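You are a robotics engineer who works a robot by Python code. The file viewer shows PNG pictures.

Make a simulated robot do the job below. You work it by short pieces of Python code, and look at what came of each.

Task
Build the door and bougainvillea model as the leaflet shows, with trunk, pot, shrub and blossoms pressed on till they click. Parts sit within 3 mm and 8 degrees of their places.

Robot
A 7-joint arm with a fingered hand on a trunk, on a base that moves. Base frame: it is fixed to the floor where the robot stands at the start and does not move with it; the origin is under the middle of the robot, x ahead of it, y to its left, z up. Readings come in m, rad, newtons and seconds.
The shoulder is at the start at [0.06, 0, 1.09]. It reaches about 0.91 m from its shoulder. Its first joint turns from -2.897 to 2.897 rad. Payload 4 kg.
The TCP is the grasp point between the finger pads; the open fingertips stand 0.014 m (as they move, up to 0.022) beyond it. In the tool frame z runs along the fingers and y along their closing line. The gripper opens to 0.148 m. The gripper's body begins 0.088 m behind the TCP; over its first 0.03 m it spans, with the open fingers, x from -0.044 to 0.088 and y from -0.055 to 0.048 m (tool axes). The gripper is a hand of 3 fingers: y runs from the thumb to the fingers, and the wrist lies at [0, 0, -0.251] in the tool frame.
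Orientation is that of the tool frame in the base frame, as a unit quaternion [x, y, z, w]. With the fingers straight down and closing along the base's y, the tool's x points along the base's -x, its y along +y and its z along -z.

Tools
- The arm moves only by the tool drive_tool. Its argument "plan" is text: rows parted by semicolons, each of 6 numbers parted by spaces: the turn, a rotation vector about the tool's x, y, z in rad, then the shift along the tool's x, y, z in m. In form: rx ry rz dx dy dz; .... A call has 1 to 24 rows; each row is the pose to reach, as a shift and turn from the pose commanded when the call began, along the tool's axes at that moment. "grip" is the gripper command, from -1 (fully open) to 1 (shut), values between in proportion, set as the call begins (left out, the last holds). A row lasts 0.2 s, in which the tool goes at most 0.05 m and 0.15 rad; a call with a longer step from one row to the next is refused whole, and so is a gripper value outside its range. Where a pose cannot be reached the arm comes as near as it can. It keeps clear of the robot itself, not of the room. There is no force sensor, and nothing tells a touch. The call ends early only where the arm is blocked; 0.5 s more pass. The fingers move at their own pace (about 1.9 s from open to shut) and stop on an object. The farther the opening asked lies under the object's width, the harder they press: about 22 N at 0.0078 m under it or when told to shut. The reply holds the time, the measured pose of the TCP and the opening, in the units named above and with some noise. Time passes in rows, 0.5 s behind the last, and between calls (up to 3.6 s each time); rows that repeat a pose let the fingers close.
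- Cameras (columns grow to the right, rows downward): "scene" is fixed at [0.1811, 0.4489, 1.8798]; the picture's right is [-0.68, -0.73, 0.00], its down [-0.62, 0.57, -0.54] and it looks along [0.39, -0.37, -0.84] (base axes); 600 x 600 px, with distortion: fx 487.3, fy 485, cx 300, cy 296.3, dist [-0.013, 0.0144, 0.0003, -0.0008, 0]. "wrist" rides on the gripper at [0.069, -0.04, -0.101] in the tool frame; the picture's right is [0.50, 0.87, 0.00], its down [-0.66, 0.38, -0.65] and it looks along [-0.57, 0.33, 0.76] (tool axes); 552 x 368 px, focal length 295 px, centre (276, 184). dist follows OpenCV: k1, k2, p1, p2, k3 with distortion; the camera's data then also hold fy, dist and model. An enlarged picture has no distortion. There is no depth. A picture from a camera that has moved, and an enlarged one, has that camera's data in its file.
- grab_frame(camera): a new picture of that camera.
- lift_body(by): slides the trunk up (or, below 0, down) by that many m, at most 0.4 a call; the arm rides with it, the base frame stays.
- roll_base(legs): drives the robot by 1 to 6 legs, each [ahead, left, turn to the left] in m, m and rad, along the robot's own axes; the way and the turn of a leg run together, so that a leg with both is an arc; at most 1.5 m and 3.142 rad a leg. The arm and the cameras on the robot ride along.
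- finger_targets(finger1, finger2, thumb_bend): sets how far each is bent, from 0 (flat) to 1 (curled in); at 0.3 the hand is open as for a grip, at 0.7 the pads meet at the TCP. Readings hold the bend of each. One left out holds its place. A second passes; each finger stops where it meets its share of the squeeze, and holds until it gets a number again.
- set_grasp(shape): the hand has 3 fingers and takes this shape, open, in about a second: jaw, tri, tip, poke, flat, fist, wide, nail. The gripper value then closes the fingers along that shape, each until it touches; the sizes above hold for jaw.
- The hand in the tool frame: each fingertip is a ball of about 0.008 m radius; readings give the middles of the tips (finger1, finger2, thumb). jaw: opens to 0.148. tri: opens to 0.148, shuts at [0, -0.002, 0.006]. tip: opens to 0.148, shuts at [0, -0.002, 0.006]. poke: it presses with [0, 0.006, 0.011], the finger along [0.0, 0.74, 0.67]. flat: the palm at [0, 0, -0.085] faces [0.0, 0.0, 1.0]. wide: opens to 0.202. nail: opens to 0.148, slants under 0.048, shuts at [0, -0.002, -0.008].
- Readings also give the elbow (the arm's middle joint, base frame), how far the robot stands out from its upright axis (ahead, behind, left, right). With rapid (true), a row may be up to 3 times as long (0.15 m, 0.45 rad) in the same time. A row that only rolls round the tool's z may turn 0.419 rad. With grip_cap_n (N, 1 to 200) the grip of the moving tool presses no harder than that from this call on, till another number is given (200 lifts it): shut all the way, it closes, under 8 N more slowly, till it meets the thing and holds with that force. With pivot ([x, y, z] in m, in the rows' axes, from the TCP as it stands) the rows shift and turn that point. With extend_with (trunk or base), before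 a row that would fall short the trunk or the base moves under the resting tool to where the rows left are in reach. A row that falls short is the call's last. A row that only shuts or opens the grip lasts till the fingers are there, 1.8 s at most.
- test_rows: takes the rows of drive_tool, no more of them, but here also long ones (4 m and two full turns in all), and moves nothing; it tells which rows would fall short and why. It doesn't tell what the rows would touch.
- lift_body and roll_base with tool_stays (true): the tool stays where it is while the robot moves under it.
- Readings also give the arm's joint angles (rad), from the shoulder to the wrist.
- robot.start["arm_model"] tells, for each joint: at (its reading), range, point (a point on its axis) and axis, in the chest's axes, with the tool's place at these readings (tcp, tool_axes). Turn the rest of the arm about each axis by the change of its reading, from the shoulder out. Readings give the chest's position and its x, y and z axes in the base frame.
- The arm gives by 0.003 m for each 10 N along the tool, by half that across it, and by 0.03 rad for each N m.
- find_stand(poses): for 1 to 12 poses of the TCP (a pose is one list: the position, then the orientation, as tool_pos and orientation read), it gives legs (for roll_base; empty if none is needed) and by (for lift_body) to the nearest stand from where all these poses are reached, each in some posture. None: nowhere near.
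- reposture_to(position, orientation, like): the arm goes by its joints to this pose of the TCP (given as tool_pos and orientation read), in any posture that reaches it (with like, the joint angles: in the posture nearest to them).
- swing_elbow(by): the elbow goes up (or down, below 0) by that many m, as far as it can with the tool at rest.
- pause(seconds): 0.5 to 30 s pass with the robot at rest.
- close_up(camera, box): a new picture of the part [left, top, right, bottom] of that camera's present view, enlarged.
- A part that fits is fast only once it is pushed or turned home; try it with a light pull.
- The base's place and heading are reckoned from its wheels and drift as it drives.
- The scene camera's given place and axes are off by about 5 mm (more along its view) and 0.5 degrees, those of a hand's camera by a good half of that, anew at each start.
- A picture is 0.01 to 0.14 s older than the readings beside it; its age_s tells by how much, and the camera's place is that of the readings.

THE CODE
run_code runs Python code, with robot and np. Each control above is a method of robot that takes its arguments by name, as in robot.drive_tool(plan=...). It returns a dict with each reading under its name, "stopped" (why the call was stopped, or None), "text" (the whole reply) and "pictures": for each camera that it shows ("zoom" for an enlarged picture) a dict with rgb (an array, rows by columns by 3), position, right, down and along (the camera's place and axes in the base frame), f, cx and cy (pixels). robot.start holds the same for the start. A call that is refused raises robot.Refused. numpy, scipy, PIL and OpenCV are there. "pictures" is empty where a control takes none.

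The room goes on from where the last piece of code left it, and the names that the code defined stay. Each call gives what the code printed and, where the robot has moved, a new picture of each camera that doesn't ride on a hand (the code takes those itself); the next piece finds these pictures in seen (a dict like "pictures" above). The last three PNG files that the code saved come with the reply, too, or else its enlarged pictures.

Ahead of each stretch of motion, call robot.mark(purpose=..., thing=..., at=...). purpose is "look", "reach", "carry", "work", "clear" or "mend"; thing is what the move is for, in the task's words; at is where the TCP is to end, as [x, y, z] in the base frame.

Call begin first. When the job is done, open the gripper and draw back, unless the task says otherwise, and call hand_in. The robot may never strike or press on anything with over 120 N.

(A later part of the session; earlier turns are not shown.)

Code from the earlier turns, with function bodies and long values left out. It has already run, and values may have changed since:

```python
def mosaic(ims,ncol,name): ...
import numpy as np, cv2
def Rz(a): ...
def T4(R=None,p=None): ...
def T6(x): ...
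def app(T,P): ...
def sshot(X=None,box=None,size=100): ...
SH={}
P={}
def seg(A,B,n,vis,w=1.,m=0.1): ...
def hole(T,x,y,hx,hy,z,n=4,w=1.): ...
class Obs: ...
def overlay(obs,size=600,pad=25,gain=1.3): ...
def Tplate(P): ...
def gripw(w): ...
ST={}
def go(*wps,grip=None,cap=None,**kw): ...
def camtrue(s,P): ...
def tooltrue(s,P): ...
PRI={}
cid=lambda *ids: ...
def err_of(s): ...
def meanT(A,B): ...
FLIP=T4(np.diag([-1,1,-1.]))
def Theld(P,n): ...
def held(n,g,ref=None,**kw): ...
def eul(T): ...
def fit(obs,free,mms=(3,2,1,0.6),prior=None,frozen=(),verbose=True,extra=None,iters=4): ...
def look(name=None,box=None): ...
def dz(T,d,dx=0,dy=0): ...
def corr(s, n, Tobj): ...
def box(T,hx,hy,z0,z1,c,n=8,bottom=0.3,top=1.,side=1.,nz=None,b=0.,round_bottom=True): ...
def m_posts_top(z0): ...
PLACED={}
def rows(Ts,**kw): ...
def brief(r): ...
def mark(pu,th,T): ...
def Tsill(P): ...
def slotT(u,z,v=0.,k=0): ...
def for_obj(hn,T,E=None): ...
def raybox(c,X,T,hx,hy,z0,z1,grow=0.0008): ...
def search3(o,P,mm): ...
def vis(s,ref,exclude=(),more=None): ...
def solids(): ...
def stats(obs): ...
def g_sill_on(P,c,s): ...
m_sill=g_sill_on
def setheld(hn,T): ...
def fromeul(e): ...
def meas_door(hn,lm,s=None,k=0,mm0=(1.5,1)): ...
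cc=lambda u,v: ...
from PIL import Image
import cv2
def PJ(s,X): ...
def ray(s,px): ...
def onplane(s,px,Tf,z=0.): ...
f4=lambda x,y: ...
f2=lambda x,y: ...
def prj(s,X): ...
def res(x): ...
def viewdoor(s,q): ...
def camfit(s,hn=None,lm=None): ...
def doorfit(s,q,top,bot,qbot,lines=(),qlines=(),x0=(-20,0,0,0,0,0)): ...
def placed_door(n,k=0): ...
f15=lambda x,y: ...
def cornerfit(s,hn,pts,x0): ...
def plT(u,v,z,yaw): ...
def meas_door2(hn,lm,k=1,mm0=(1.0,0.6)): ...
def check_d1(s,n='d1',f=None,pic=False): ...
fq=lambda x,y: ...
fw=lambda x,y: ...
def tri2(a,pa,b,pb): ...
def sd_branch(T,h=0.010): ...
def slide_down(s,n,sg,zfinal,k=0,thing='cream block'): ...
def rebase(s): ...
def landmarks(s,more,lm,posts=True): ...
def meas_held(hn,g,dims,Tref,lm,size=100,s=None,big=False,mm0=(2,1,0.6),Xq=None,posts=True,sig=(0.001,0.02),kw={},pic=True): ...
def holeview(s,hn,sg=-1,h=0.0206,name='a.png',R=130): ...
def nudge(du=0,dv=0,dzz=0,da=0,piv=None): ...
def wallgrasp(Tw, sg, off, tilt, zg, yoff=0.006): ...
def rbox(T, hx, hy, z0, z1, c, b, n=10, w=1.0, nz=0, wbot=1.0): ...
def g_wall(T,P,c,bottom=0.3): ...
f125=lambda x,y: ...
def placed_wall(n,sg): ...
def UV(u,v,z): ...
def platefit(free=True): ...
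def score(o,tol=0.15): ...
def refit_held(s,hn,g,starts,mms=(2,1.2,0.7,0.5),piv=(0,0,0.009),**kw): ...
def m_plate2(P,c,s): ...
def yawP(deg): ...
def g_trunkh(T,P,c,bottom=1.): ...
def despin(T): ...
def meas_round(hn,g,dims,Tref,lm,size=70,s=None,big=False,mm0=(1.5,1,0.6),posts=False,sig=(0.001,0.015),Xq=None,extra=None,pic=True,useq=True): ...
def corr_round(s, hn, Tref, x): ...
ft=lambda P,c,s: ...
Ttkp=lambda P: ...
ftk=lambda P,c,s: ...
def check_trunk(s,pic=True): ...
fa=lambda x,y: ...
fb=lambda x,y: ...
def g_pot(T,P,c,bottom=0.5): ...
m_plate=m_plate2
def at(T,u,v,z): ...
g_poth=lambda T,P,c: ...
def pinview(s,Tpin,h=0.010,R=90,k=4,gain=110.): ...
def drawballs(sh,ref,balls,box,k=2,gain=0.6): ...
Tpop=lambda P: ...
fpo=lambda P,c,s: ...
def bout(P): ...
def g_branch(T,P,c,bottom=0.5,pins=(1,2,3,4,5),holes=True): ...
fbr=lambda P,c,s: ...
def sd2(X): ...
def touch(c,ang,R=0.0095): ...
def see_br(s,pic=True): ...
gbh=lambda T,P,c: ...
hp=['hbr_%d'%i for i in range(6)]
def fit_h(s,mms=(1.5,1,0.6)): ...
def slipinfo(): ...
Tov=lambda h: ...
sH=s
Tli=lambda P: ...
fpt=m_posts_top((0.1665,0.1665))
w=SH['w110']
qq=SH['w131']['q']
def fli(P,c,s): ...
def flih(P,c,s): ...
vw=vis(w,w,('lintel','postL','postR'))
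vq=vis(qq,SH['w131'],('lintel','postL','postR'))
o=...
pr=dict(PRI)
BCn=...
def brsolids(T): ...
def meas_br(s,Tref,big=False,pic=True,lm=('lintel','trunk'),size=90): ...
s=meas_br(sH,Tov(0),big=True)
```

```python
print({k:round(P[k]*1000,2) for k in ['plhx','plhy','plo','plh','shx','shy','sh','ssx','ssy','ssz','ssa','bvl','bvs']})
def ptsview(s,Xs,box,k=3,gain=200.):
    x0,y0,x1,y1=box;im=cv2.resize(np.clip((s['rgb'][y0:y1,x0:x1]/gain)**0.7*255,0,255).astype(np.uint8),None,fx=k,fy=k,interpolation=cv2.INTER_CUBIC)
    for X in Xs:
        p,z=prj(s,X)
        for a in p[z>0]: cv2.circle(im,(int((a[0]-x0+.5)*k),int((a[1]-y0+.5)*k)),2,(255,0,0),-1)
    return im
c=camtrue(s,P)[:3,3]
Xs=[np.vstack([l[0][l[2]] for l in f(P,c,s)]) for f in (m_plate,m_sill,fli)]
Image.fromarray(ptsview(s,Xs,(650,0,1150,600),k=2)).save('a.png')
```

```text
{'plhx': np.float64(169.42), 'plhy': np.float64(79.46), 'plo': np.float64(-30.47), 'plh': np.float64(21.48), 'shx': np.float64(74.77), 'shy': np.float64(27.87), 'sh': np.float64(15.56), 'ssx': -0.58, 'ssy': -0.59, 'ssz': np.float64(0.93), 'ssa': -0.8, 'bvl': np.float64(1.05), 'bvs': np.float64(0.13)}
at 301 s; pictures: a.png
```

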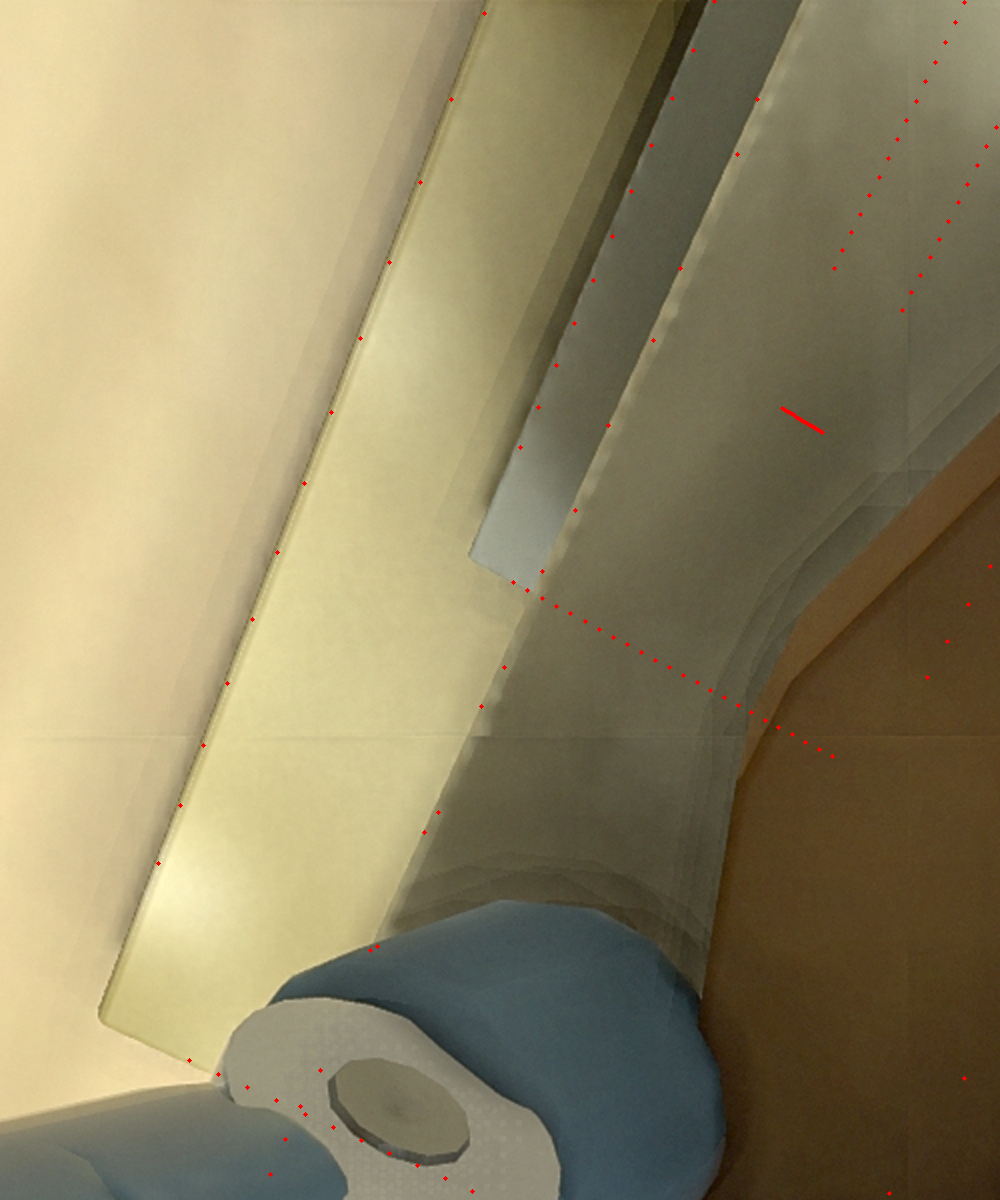

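```python
T=corr(s,'hbr',Tov(0.0028)@T4(None,[0,0,0]));mark('carry','branch',T);go(T)
s=look();s=meas_br(s,Tov(0))
```

```text
t 301.9 pos [0.625, -0.0504, 1.0828] w 0.0249 q [-1.073, 1.023, -1.843, 1.773, 0.991, 1.656, 2.375] chest z 1.0902 stopped None
wrist [-0.06  0.21  2.9  -0.03  0.04 -0.24] both [-0.11  0.23  3.27  0.   -0.04 -0.16] 
  in hand [ 34.11 -13.69  20.04  -1.33   3.3  178.49] err [-0.2  -0.03  0.63  0.29  0.32 -0.05] [(0.05, 25), (0.49, 11), (0.1, 11), (0.05, 114), (0.16, 129)]
 hole R [-0.11  0.07  3.31] hole L [-0.11  0.39  3.23] hole T [0.05 0.91 3.19]
at 302 s; pictures: scene, m.png
```

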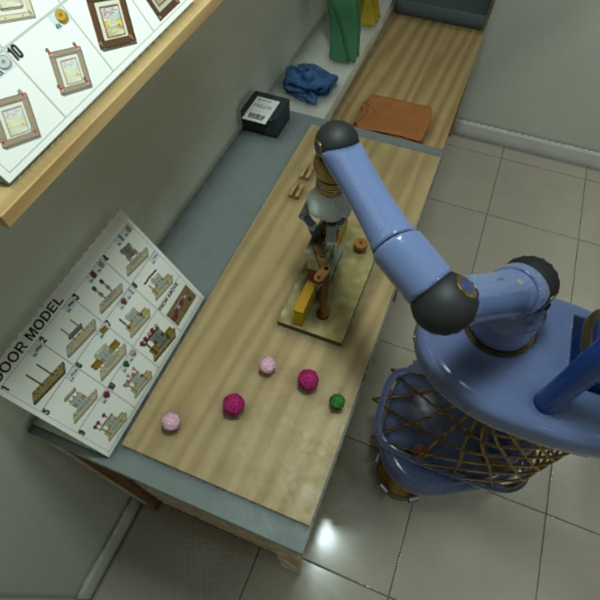

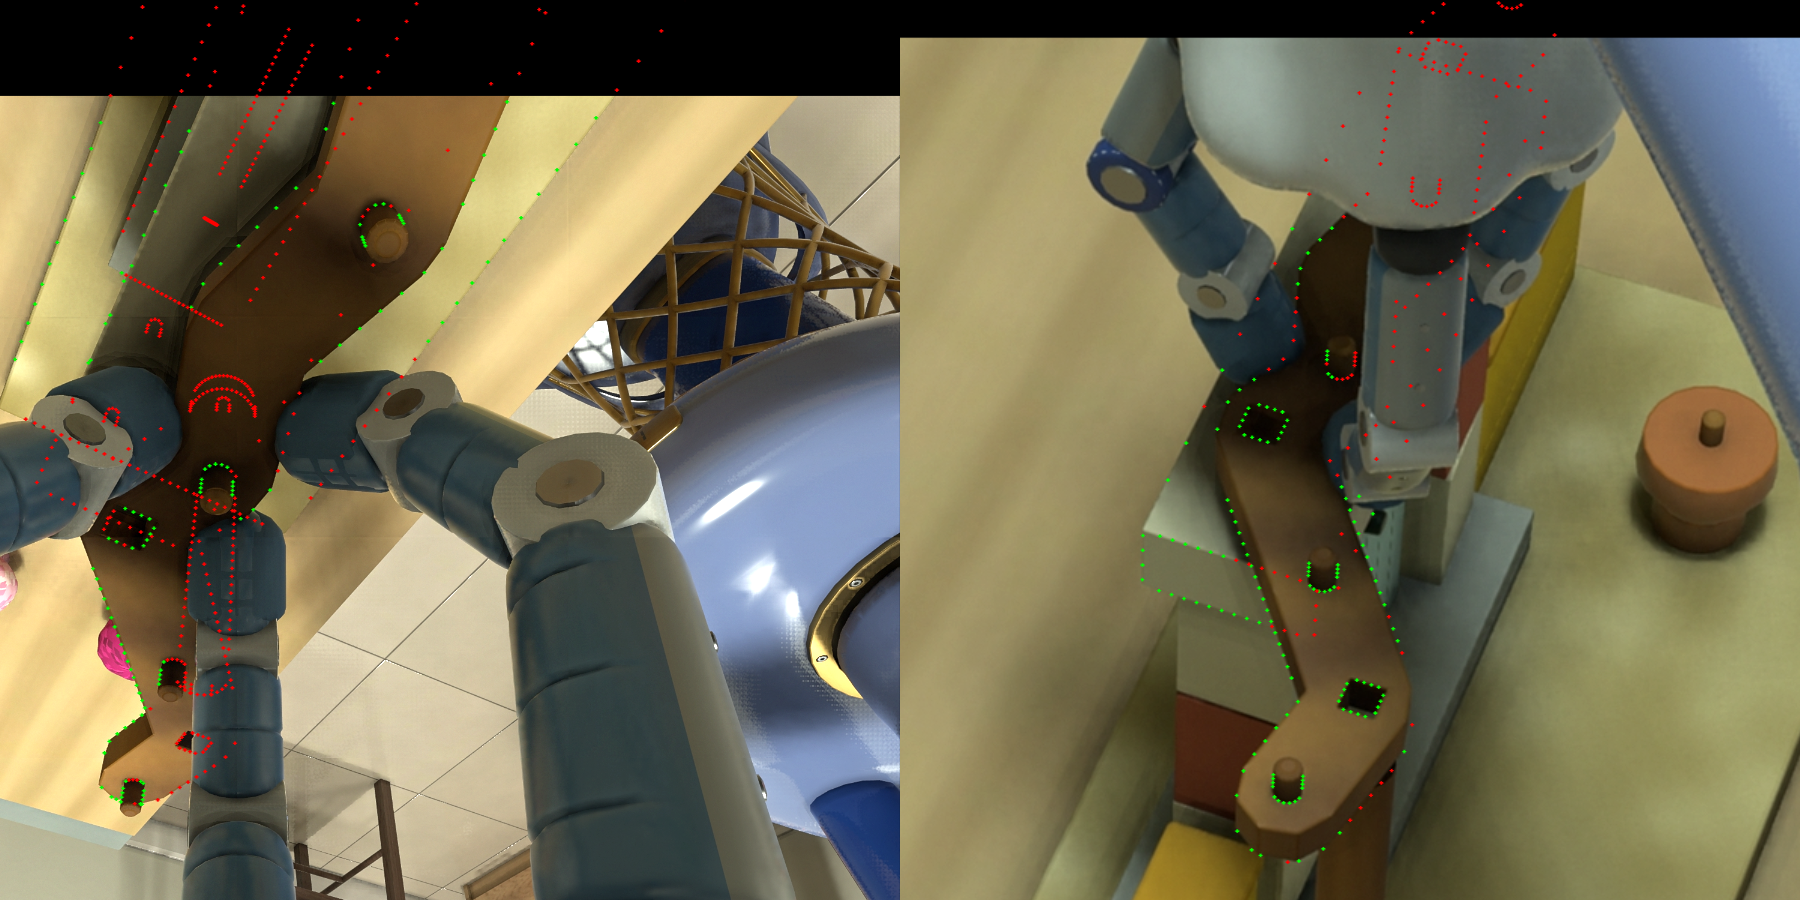

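```python
_lm=landmarks
def m_ends(P,c,s):
    T=Tplate(P)@T4(None,[P['qlu'],P['qlo'],0]);L=[seg(app(T,np.array([-P['qhx']+0.0003,P['qhy']-0.002,-0.0003])),app(T,np.array([-P['qhx']+0.0003,P['qhy']-0.014,-0.0003])),6,True,w=0.7,m=0.)]
    T=Tsill(P);L.append(seg(app(T,np.array([-P['shx'],P['shy']-0.001,0])),app(T,np.array([-P['shx'],P['shy']-0.007,0])),4,True,w=0.4,m=0.));return L
def landmarks2(s,more,lm,posts=True):
    return [Obs(vis(s,s,('plate',),more),m_plate),Obs(s,m_ends)]+[Obs(vis(s,s,(n,),more),PLACED[n][1]) for n in lm]
landmarks=landmarks2
s=meas_br(s,Tov(0),lm=('lintel',),pic=False)
landmarks=_lm
c=camtrue(s,P)[:3,3];Xs=[np.vstack([l[0][l[2]] for l in f(P,c,s)]) for f in (m_plate,m_ends,fli)]
q=s['q'];c=camtrue(q,P)[:3,3];Xq=[np.vstack([l[0][l[2]] for l in f(P,c,q)]) for f in (ftk,fli)]
mosaic([cv2.resize(ptsview(s,Xs,(650,0,1250,600),k=2),(900,900)),ptsview(q,Xq,(130,300,430,600),k=3,gain=140.)],2,'m.png')
```

```text
wrist [-0.1   0.25  3.43  0.02 -0.03 -0.16] both [-0.19  0.26  3.47 -0.03 -0.1  -0.13] 
  in hand [ 34.12 -13.71  20.02  -1.29   3.37 178.48] err [-0.29 -0.03  0.49  0.31  0.35 -0.07] [(0.03, 25), (0.08, 4), (0.08, 11), (0.04, 111), (0.15, 129)]
 hole R [-0.19  0.13  3.56] hole L [-0.19  0.38  3.38] hole T [-0.    0.87  3.3 ]
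at 302 s; pictures: m.png
```

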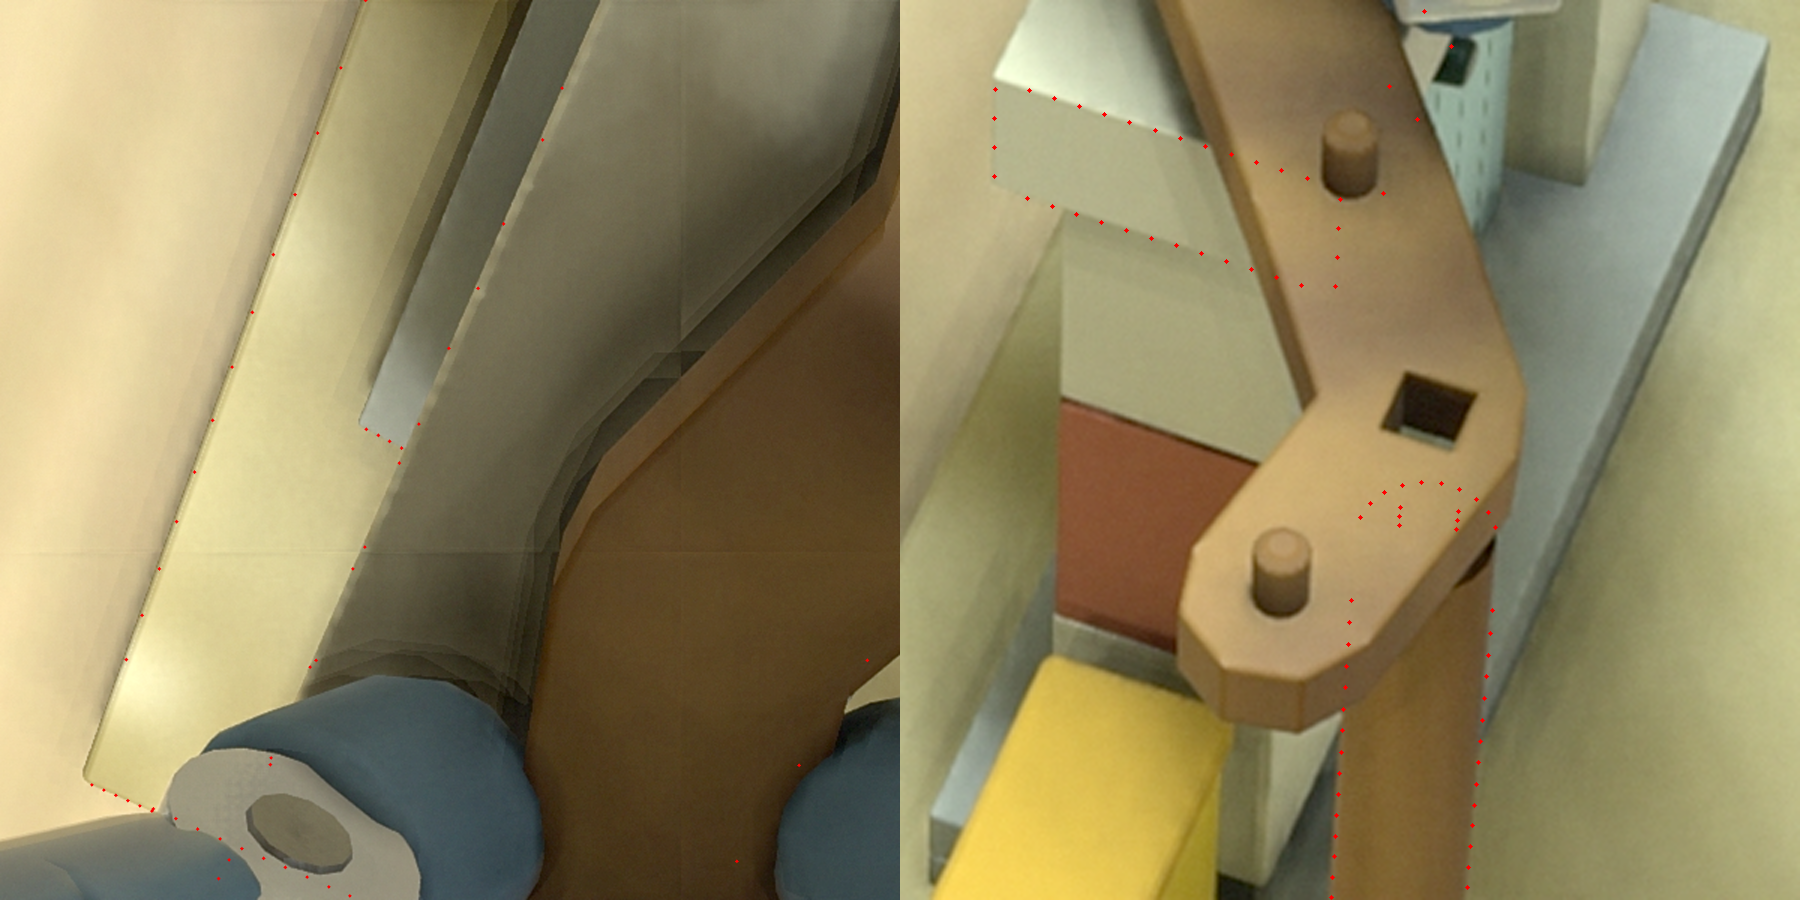

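```python
Th1=Theld(P,'hbr').copy()
T=corr(s,'hbr',Tov(-0.0018)@fromeul([0,-0.05,0,0,0,0.03]));Tm=dz(T,0.003);mark('carry','branch',T);rows([Tm,Tm,T])
s=look();landmarks=landmarks2
try: s=meas_br(s,Tov(0),lm=('lintel',))
finally: landmarks=_lm
print('change',eul(np.linalg.inv(Th1)@Theld(P,'hbr')))
```

```text
t 302.8 pos [0.6237, -0.0492, 1.0765] w 0.0249 q [-1.075, 1.028, -1.836, 1.784, 0.997, 1.648, 2.372] chest z 1.0902 stopped None
wrist [-0.67  0.22 -1.99 -0.15  0.09 -0.03] both [-0.47  0.27 -1.5  -0.17  0.07 -0.01] 
  in hand [ 34.15 -13.74  20.01  -1.5    3.51 178.36] err [-0.86 -0.43  0.22  0.23  0.42  0.08] [(0.03, 25), (0.06, 4), (0.06, 9), (0.04, 117), (0.16, 126)]
 hole R [-0.47  0.26 -1.57] hole L [-0.47  0.28 -1.43] hole T [-0.19  0.65 -1.23]
change [ 0.03  0.03  0.   -0.09  0.13  0.12]
at 303 s; pictures: scene, m.png
```

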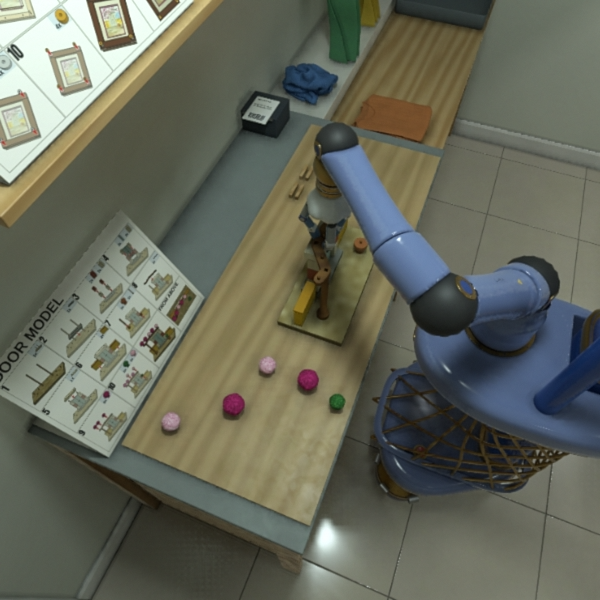

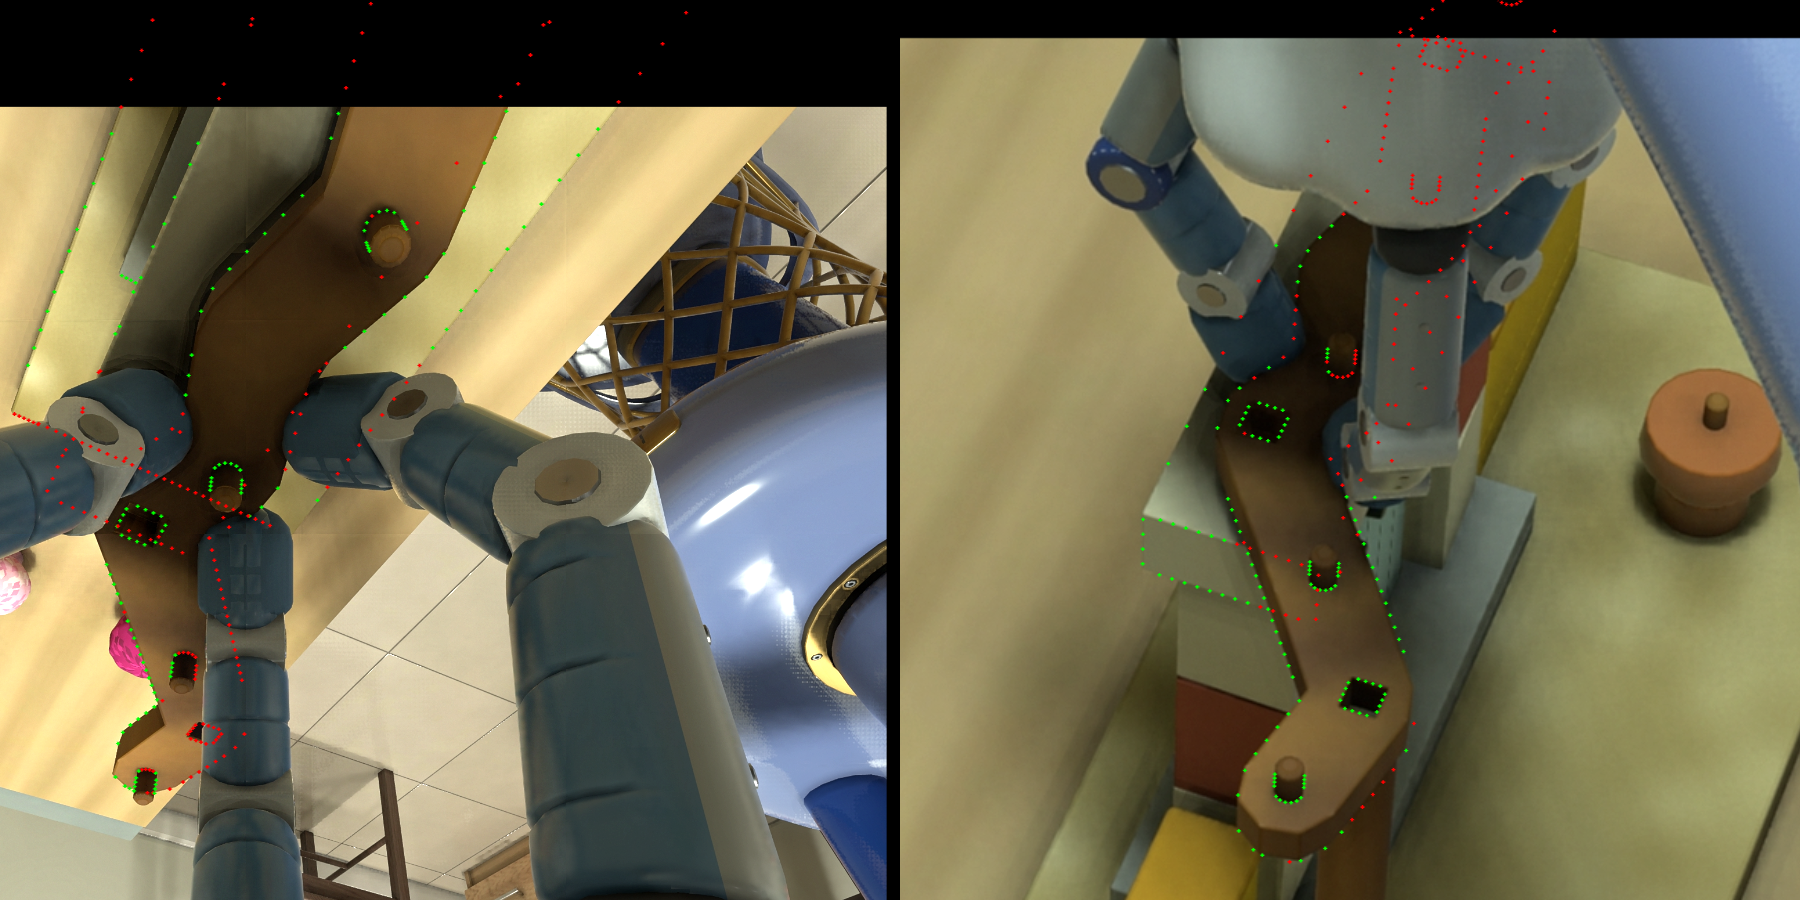

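```python
Th1=Theld(P,'hbr').copy()
T=nudge(0.45,-0.2,-4.2);mark('carry','branch',T);rows([meanT(ST['cmd'],T),T])
def mb(s):
    global landmarks
    landmarks=landmarks2
    try: return meas_br(s,Tov(0),lm=('lintel',))
    finally: landmarks=_lm
s=mb(look());print('change',eul(np.linalg.inv(Th1)@Theld(P,'hbr')))
```

```text
t 303.4 pos [0.6245, -0.0503, 1.0733] w 0.0249 q [-1.075, 1.031, -1.831, 1.792, 1.002, 1.639, 2.368] chest z 1.0902 stopped None
wrist [-0.33  0.22 -5.37  0.02 -0.12 -0.02] both [-0.23  0.27 -5.46 -0.1  -0.09 -0.02] 
  in hand [ 34.04 -13.59  19.8   -1.2    3.36 178.38] err [-0.94 -0.79  0.17  0.2   0.39  0.08] [(0.03, 25), (0.03, 4), (0.05, 9), (0.04, 115), (0.14, 127)]
 hole R [-0.23  0.25 -5.37] hole L [-0.23  0.29 -5.54] hole T [ 0.04  0.66 -5.56]
change [-0.12 -0.16  0.21  0.09 -0.19 -0.02]
at 303 s; pictures: scene, m.png
```

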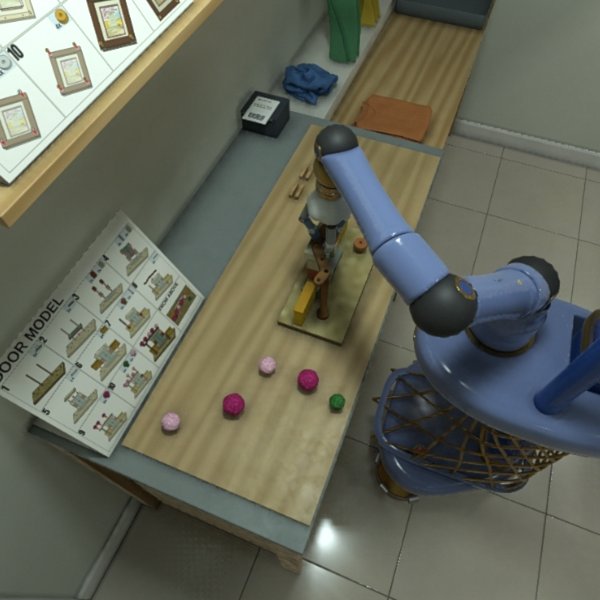

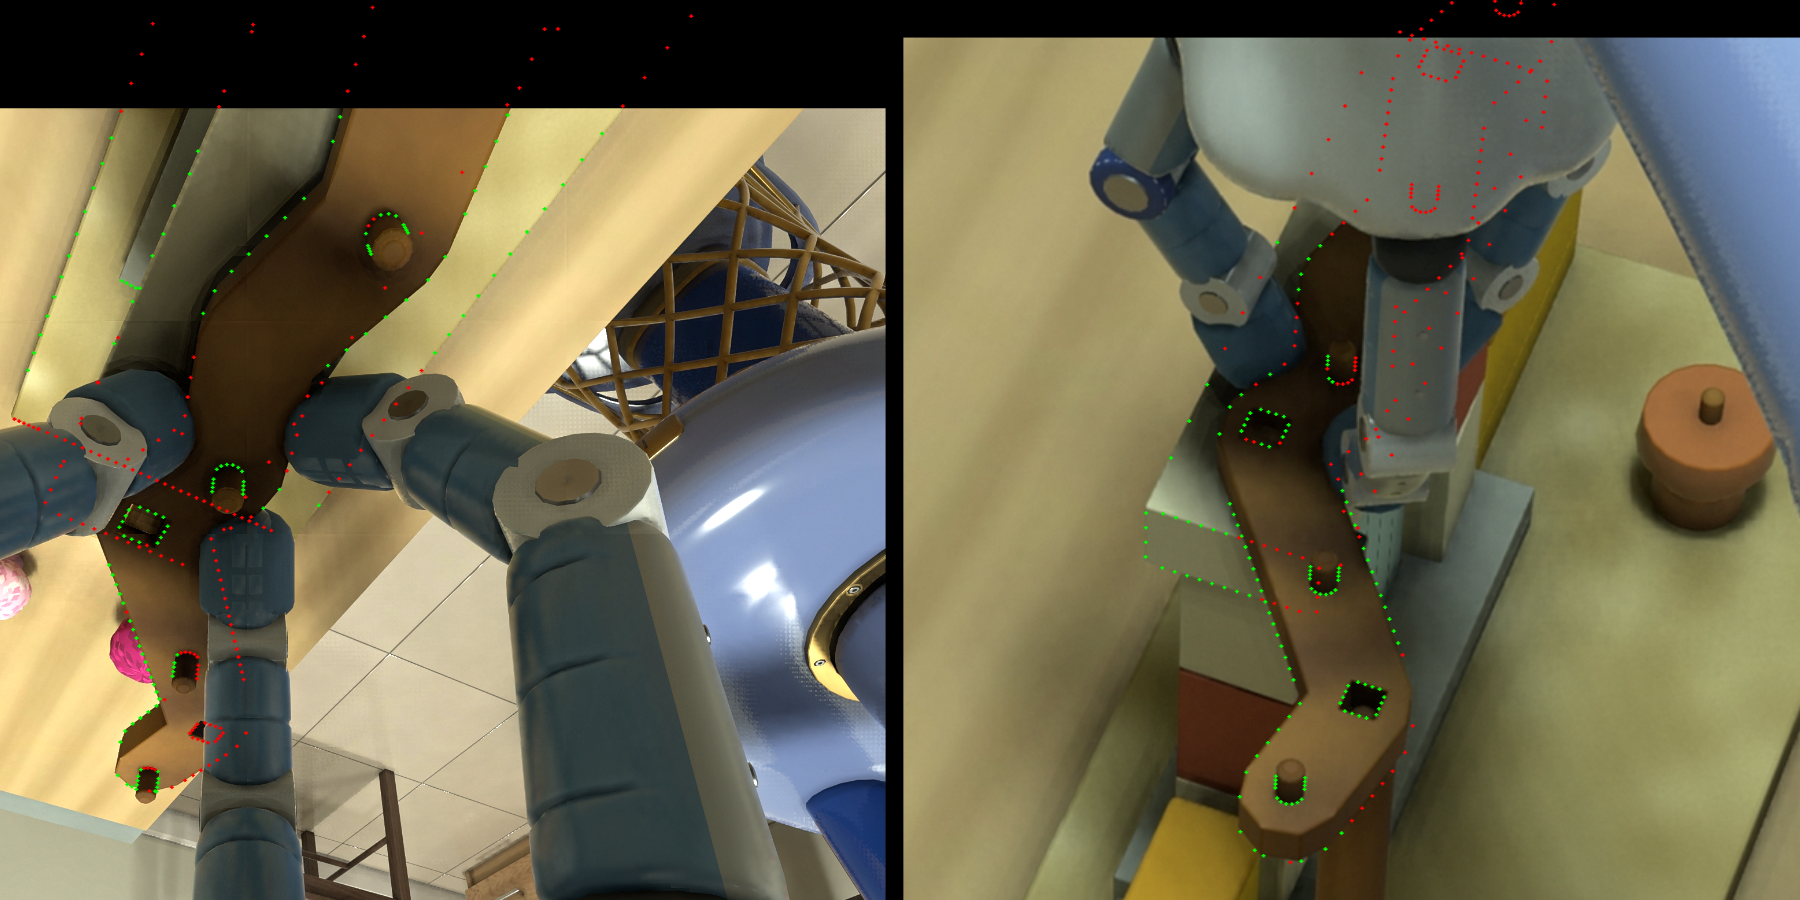

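```python
Th1=Theld(P,'hbr').copy()
T=nudge(0.4,-0.4,-4.5);mark('carry','branch',T);rows([meanT(ST['cmd'],T),T])
s=mb(look());print('change',eul(np.linalg.inv(Th1)@Theld(P,'hbr')),s['tips'].tolist())
```

```text
t 304.0 pos [0.6238, -0.0496, 1.0702] w 0.0252 q [-1.075, 1.035, -1.826, 1.799, 1.007, 1.63, 2.365] chest z 1.0911 stopped None
wrist [-0.17  0.11 -8.64 -0.21  0.36 -0.04] both [-0.34  0.18 -8.64 -0.3   0.3  -0.03] 
  in hand [ 33.86 -13.47  19.92  -1.8    3.81 178.41] err [-1.27 -1.21 -1.24  0.29  0.39  0.06] [(0.02, 26), (0.06, 4), (0.04, 9), (0.06, 117), (0.16, 126)]
 hole R [-0.34  0.15 -8.93] hole L [-0.34  0.22 -8.35] hole T [-0.08  0.61 -7.81]
change [-0.18 -0.11 -0.13 -0.29  0.39 -0.03] [[0.0148, 0.0076, 0.0052], [-0.0158, 0.0079, 0.0046], [0.0007, -0.0208, 0.0062]]
at 304 s; pictures: scene, m.png
```

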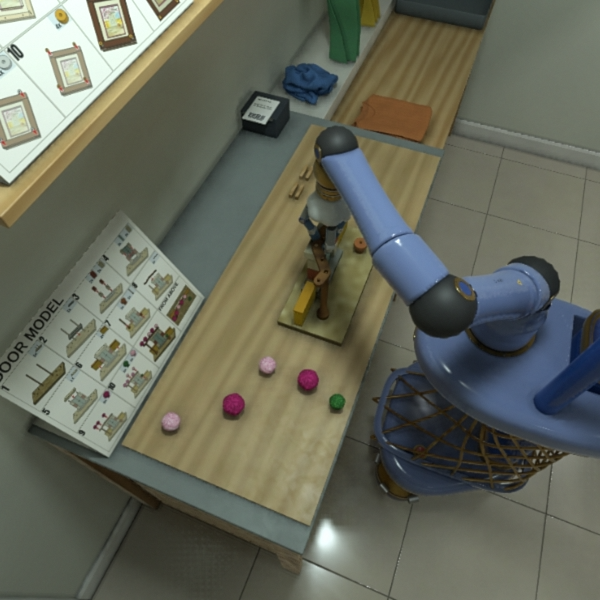

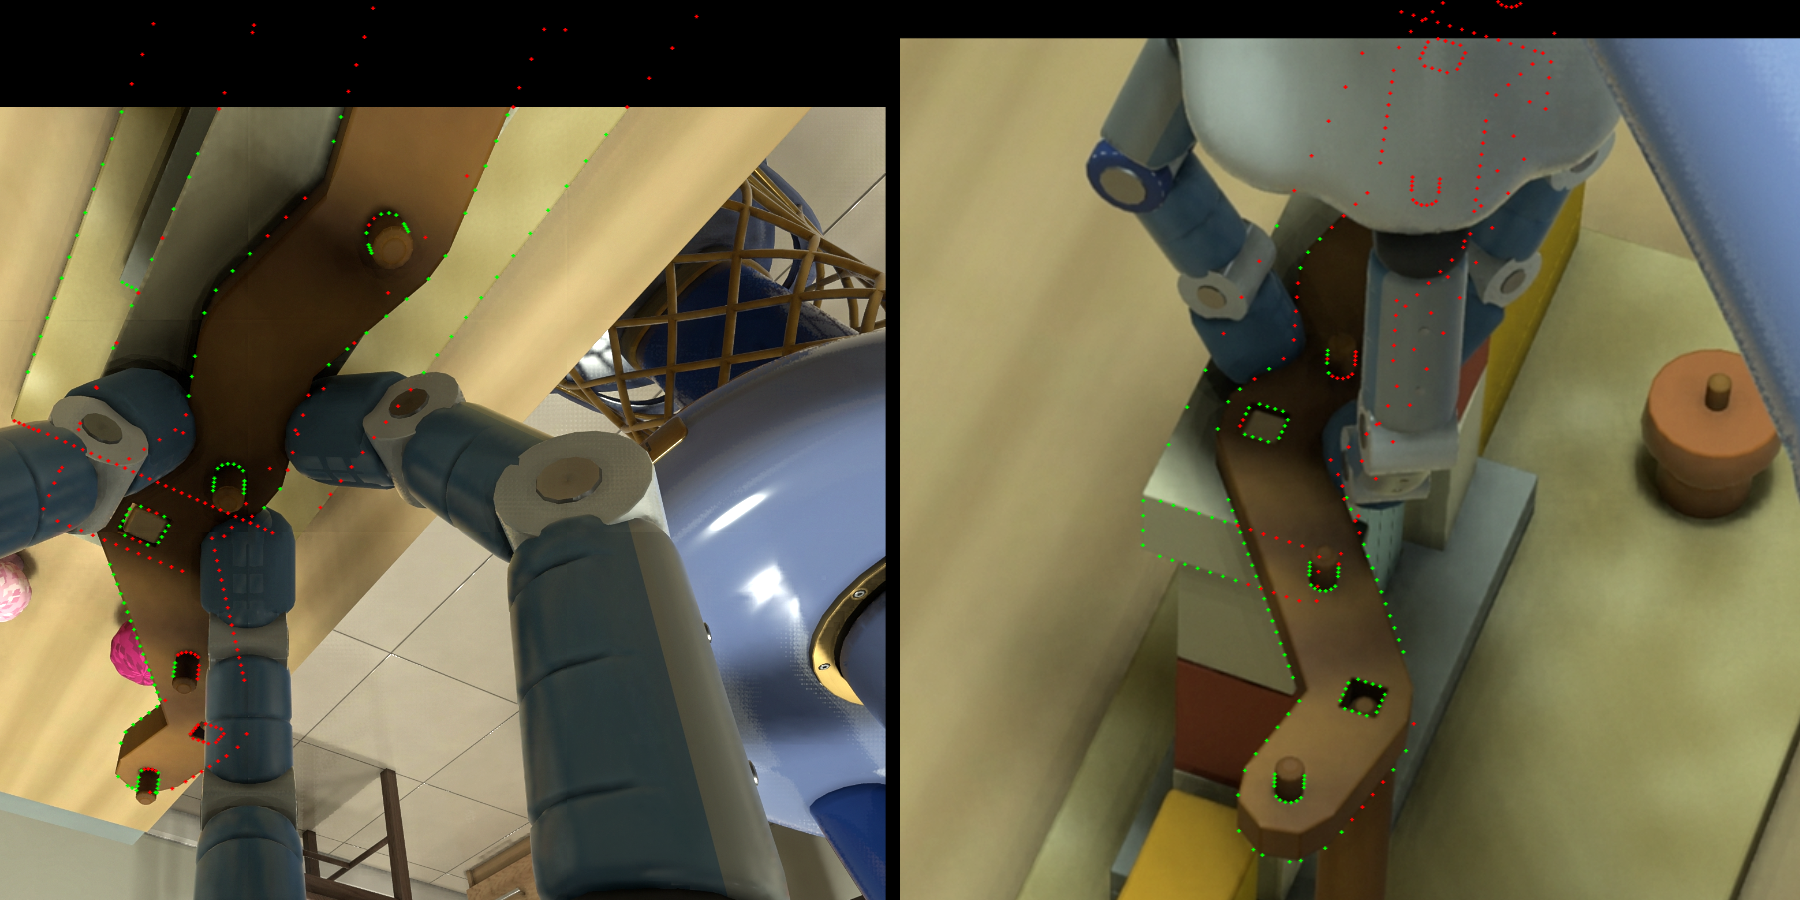

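```python
T1=nudge(1.0,-1.0,0.8);T2=nudge(1.2,-1.2,30)
mark('clear','branch',T2);rows([ST['cmd'],ST['cmd'],T1,T1],grip=gripw(0.038))
s=look();print(s['tips'].tolist())
Tn=lambda:tooltrue(s,P)@Theld(P,'hbr')
setheld('hbr',np.linalg.inv(tooltrue(s,P))@Tov(-0.0095))
s=mb(s)
```

```text
t 306.1 pos [0.6263, -0.0515, 1.0697] w 0.0381 q [-1.075, 1.035, -1.826, 1.805, 1.007, 1.627, 2.361] chest z 1.0902 stopped None
[[0.0169, 0.012, 0.004], [-0.0178, 0.0105, 0.0034], [0.0001, -0.0299, 0.0054]]
wrist [ 1.38  0.89 -9.37 -0.15  0.36 -0.11] both [ 0.78  0.77 -9.82  0.03  0.16  0.07] 
  in hand [ 32.27 -13.01  19.08  -2.05   3.25 178.46] err [ 0.34 -3.12  1.77  0.26  0.67 -0.1 ] [(0.11, 26), (0.19, 3), (0.13, 13), (0.08, 129), (0.15, 131)]
 hole R [ 0.78  0.84 -9.98] hole L [ 0.78  0.71 -9.66] hole T [ 1.12  0.99 -9.51]
at 306 s; pictures: scene, m.png
```

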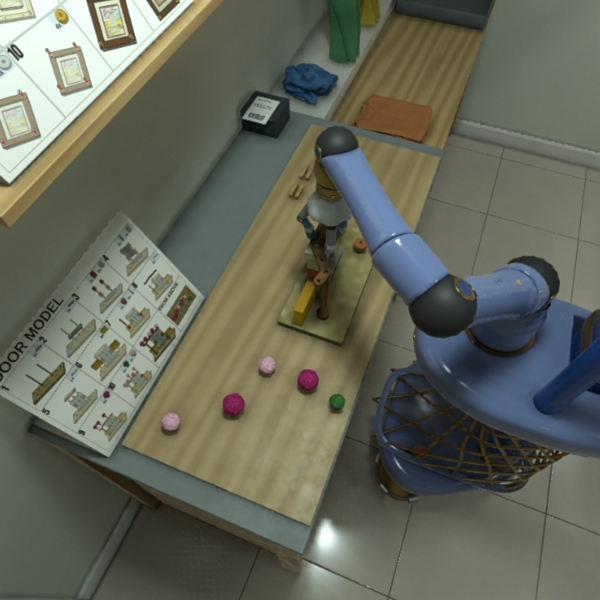

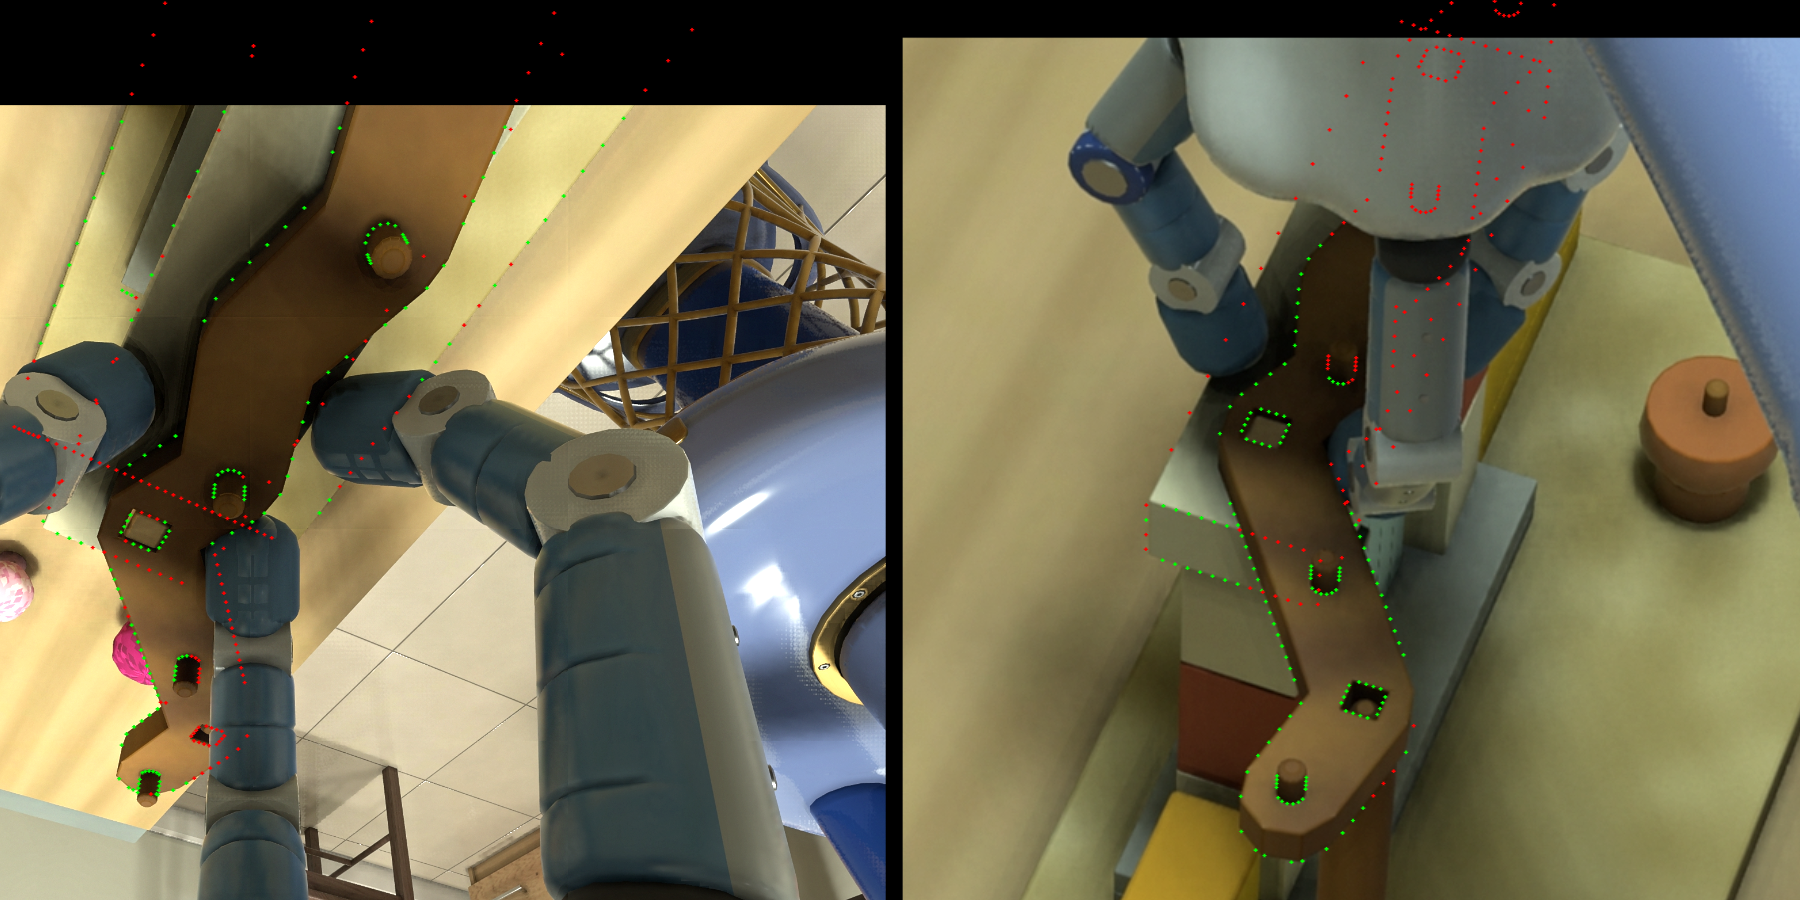

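```python
q=sshot(tooltrue(s,P)[:3,3],size=50)
mosaic([cv2.resize(np.clip((s['rgb'][300:1000,750:1450]/150.)**0.55*255,0,255).astype(np.uint8),(900,900),interpolation=cv2.INTER_CUBIC),cv2.resize(np.clip((q['rgb']/130.)**0.55*255,0,255).astype(np.uint8),(900,900),interpolation=cv2.INTER_CUBIC)],2,'m.png')
print(ST['r']['text'][:400])
print((app(np.linalg.inv(Tplate(P))@tooltrue(s,P),s['tips'])*1000).round(1))
```

```text
t: 306.1
tool_pos: [0.6263, -0.0515, 1.0697]
orientation: [0.837, -0.547, 0.017, -0.013]
width: 0.0381
shape: jaw
bend: [0.63, 0.65, 0.59]
fingertips: [[0.0169, 0.012, 0.004], [-0.0178, 0.0105, 0.0034], [0.0001, -0.0299, 0.0054]]
joint angles: [-1.075, 1.035, -1.826, 1.805, 1.007, 1.627, 2.361]
elbow: [0.3072, 0.0333, 1.2731]
joints allow a turn about the tool's z of: [0.698, -6.109]
trunk travel 
[[-15.5 -24.4 178.9]
 [-50.2 -22.  178.9]
 [-31.2  18.  178.7]]
at 306 s; pictures: m.png
```

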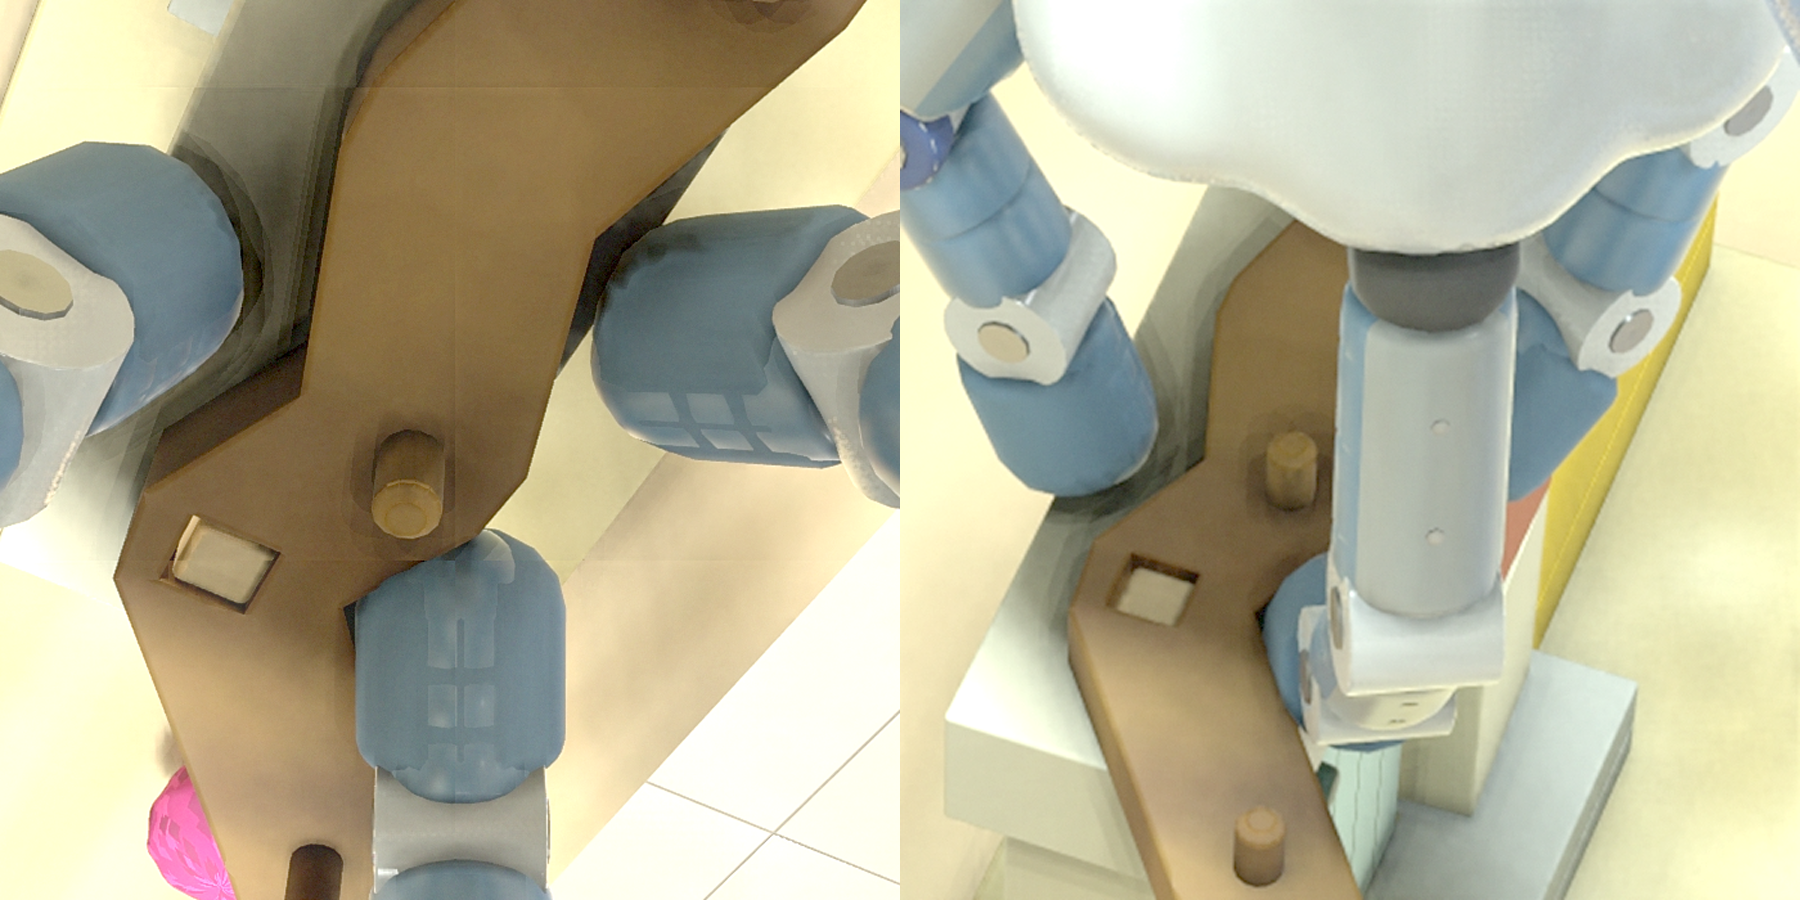

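```python
T1=nudge(0.3,-0.8,2.0)
mark('clear','branch',T2);rows([T1,T1],grip=gripw(0.046))
s=look();print(s['tips'].tolist(),ST['r']['width'])
setheld('hbr',np.linalg.inv(tooltrue(s,P))@Tov(-0.0098))
o=refit_held(s,'hbr',gbh,[[x,y,z,0,0,0] for x in (-1,1) for y in (-1,1) for z in(-1,1)],mms=(2,1.2,0.6))
s=mb(s);print((app(np.linalg.inv(Tplate(P))@tooltrue(s,P),s['tips'])*1000).round(1))
```

```text
t 307.0 pos [0.6243, -0.0529, 1.0707] w 0.0456 q [-1.077, 1.031, -1.829, 1.803, 1.002, 1.63, 2.361] chest z 1.0902 stopped None
[[0.027, 0.0143, 0.0061], [-0.027, 0.0153, 0.0064], [-0.0007, -0.0308, 0.0049]] 0.0456
in hand [ 31.55 -14.97  20.75  -1.96   3.22 178.36] score 105 [(0.06, 140)]
wrist [  0.77   0.76 -10.21  -0.2    0.56  -0.1 ] both [  0.68   0.77 -10.07  -0.04   0.34   0.06] 
  in hand [ 31.49 -14.91  20.86  -2.01   3.18 178.38] err [ 0.7  -2.02  2.12  0.14  0.48  0.  ] [(0.13, 28), (0.07, 3), (0.06, 13), (0.07, 139), (0.15, 137)]
 hole R [  0.68   0.83 -10.4 ] hole L [ 0.68  0.71 -9.74] hole T [ 1.01  1.   -9.36]
[[ -4.8 -28.8 178.4]
 [-58.8 -28.3 177.2]
 [-31.4  17.  180.8]]
at 307 s; pictures: scene, m.png
```

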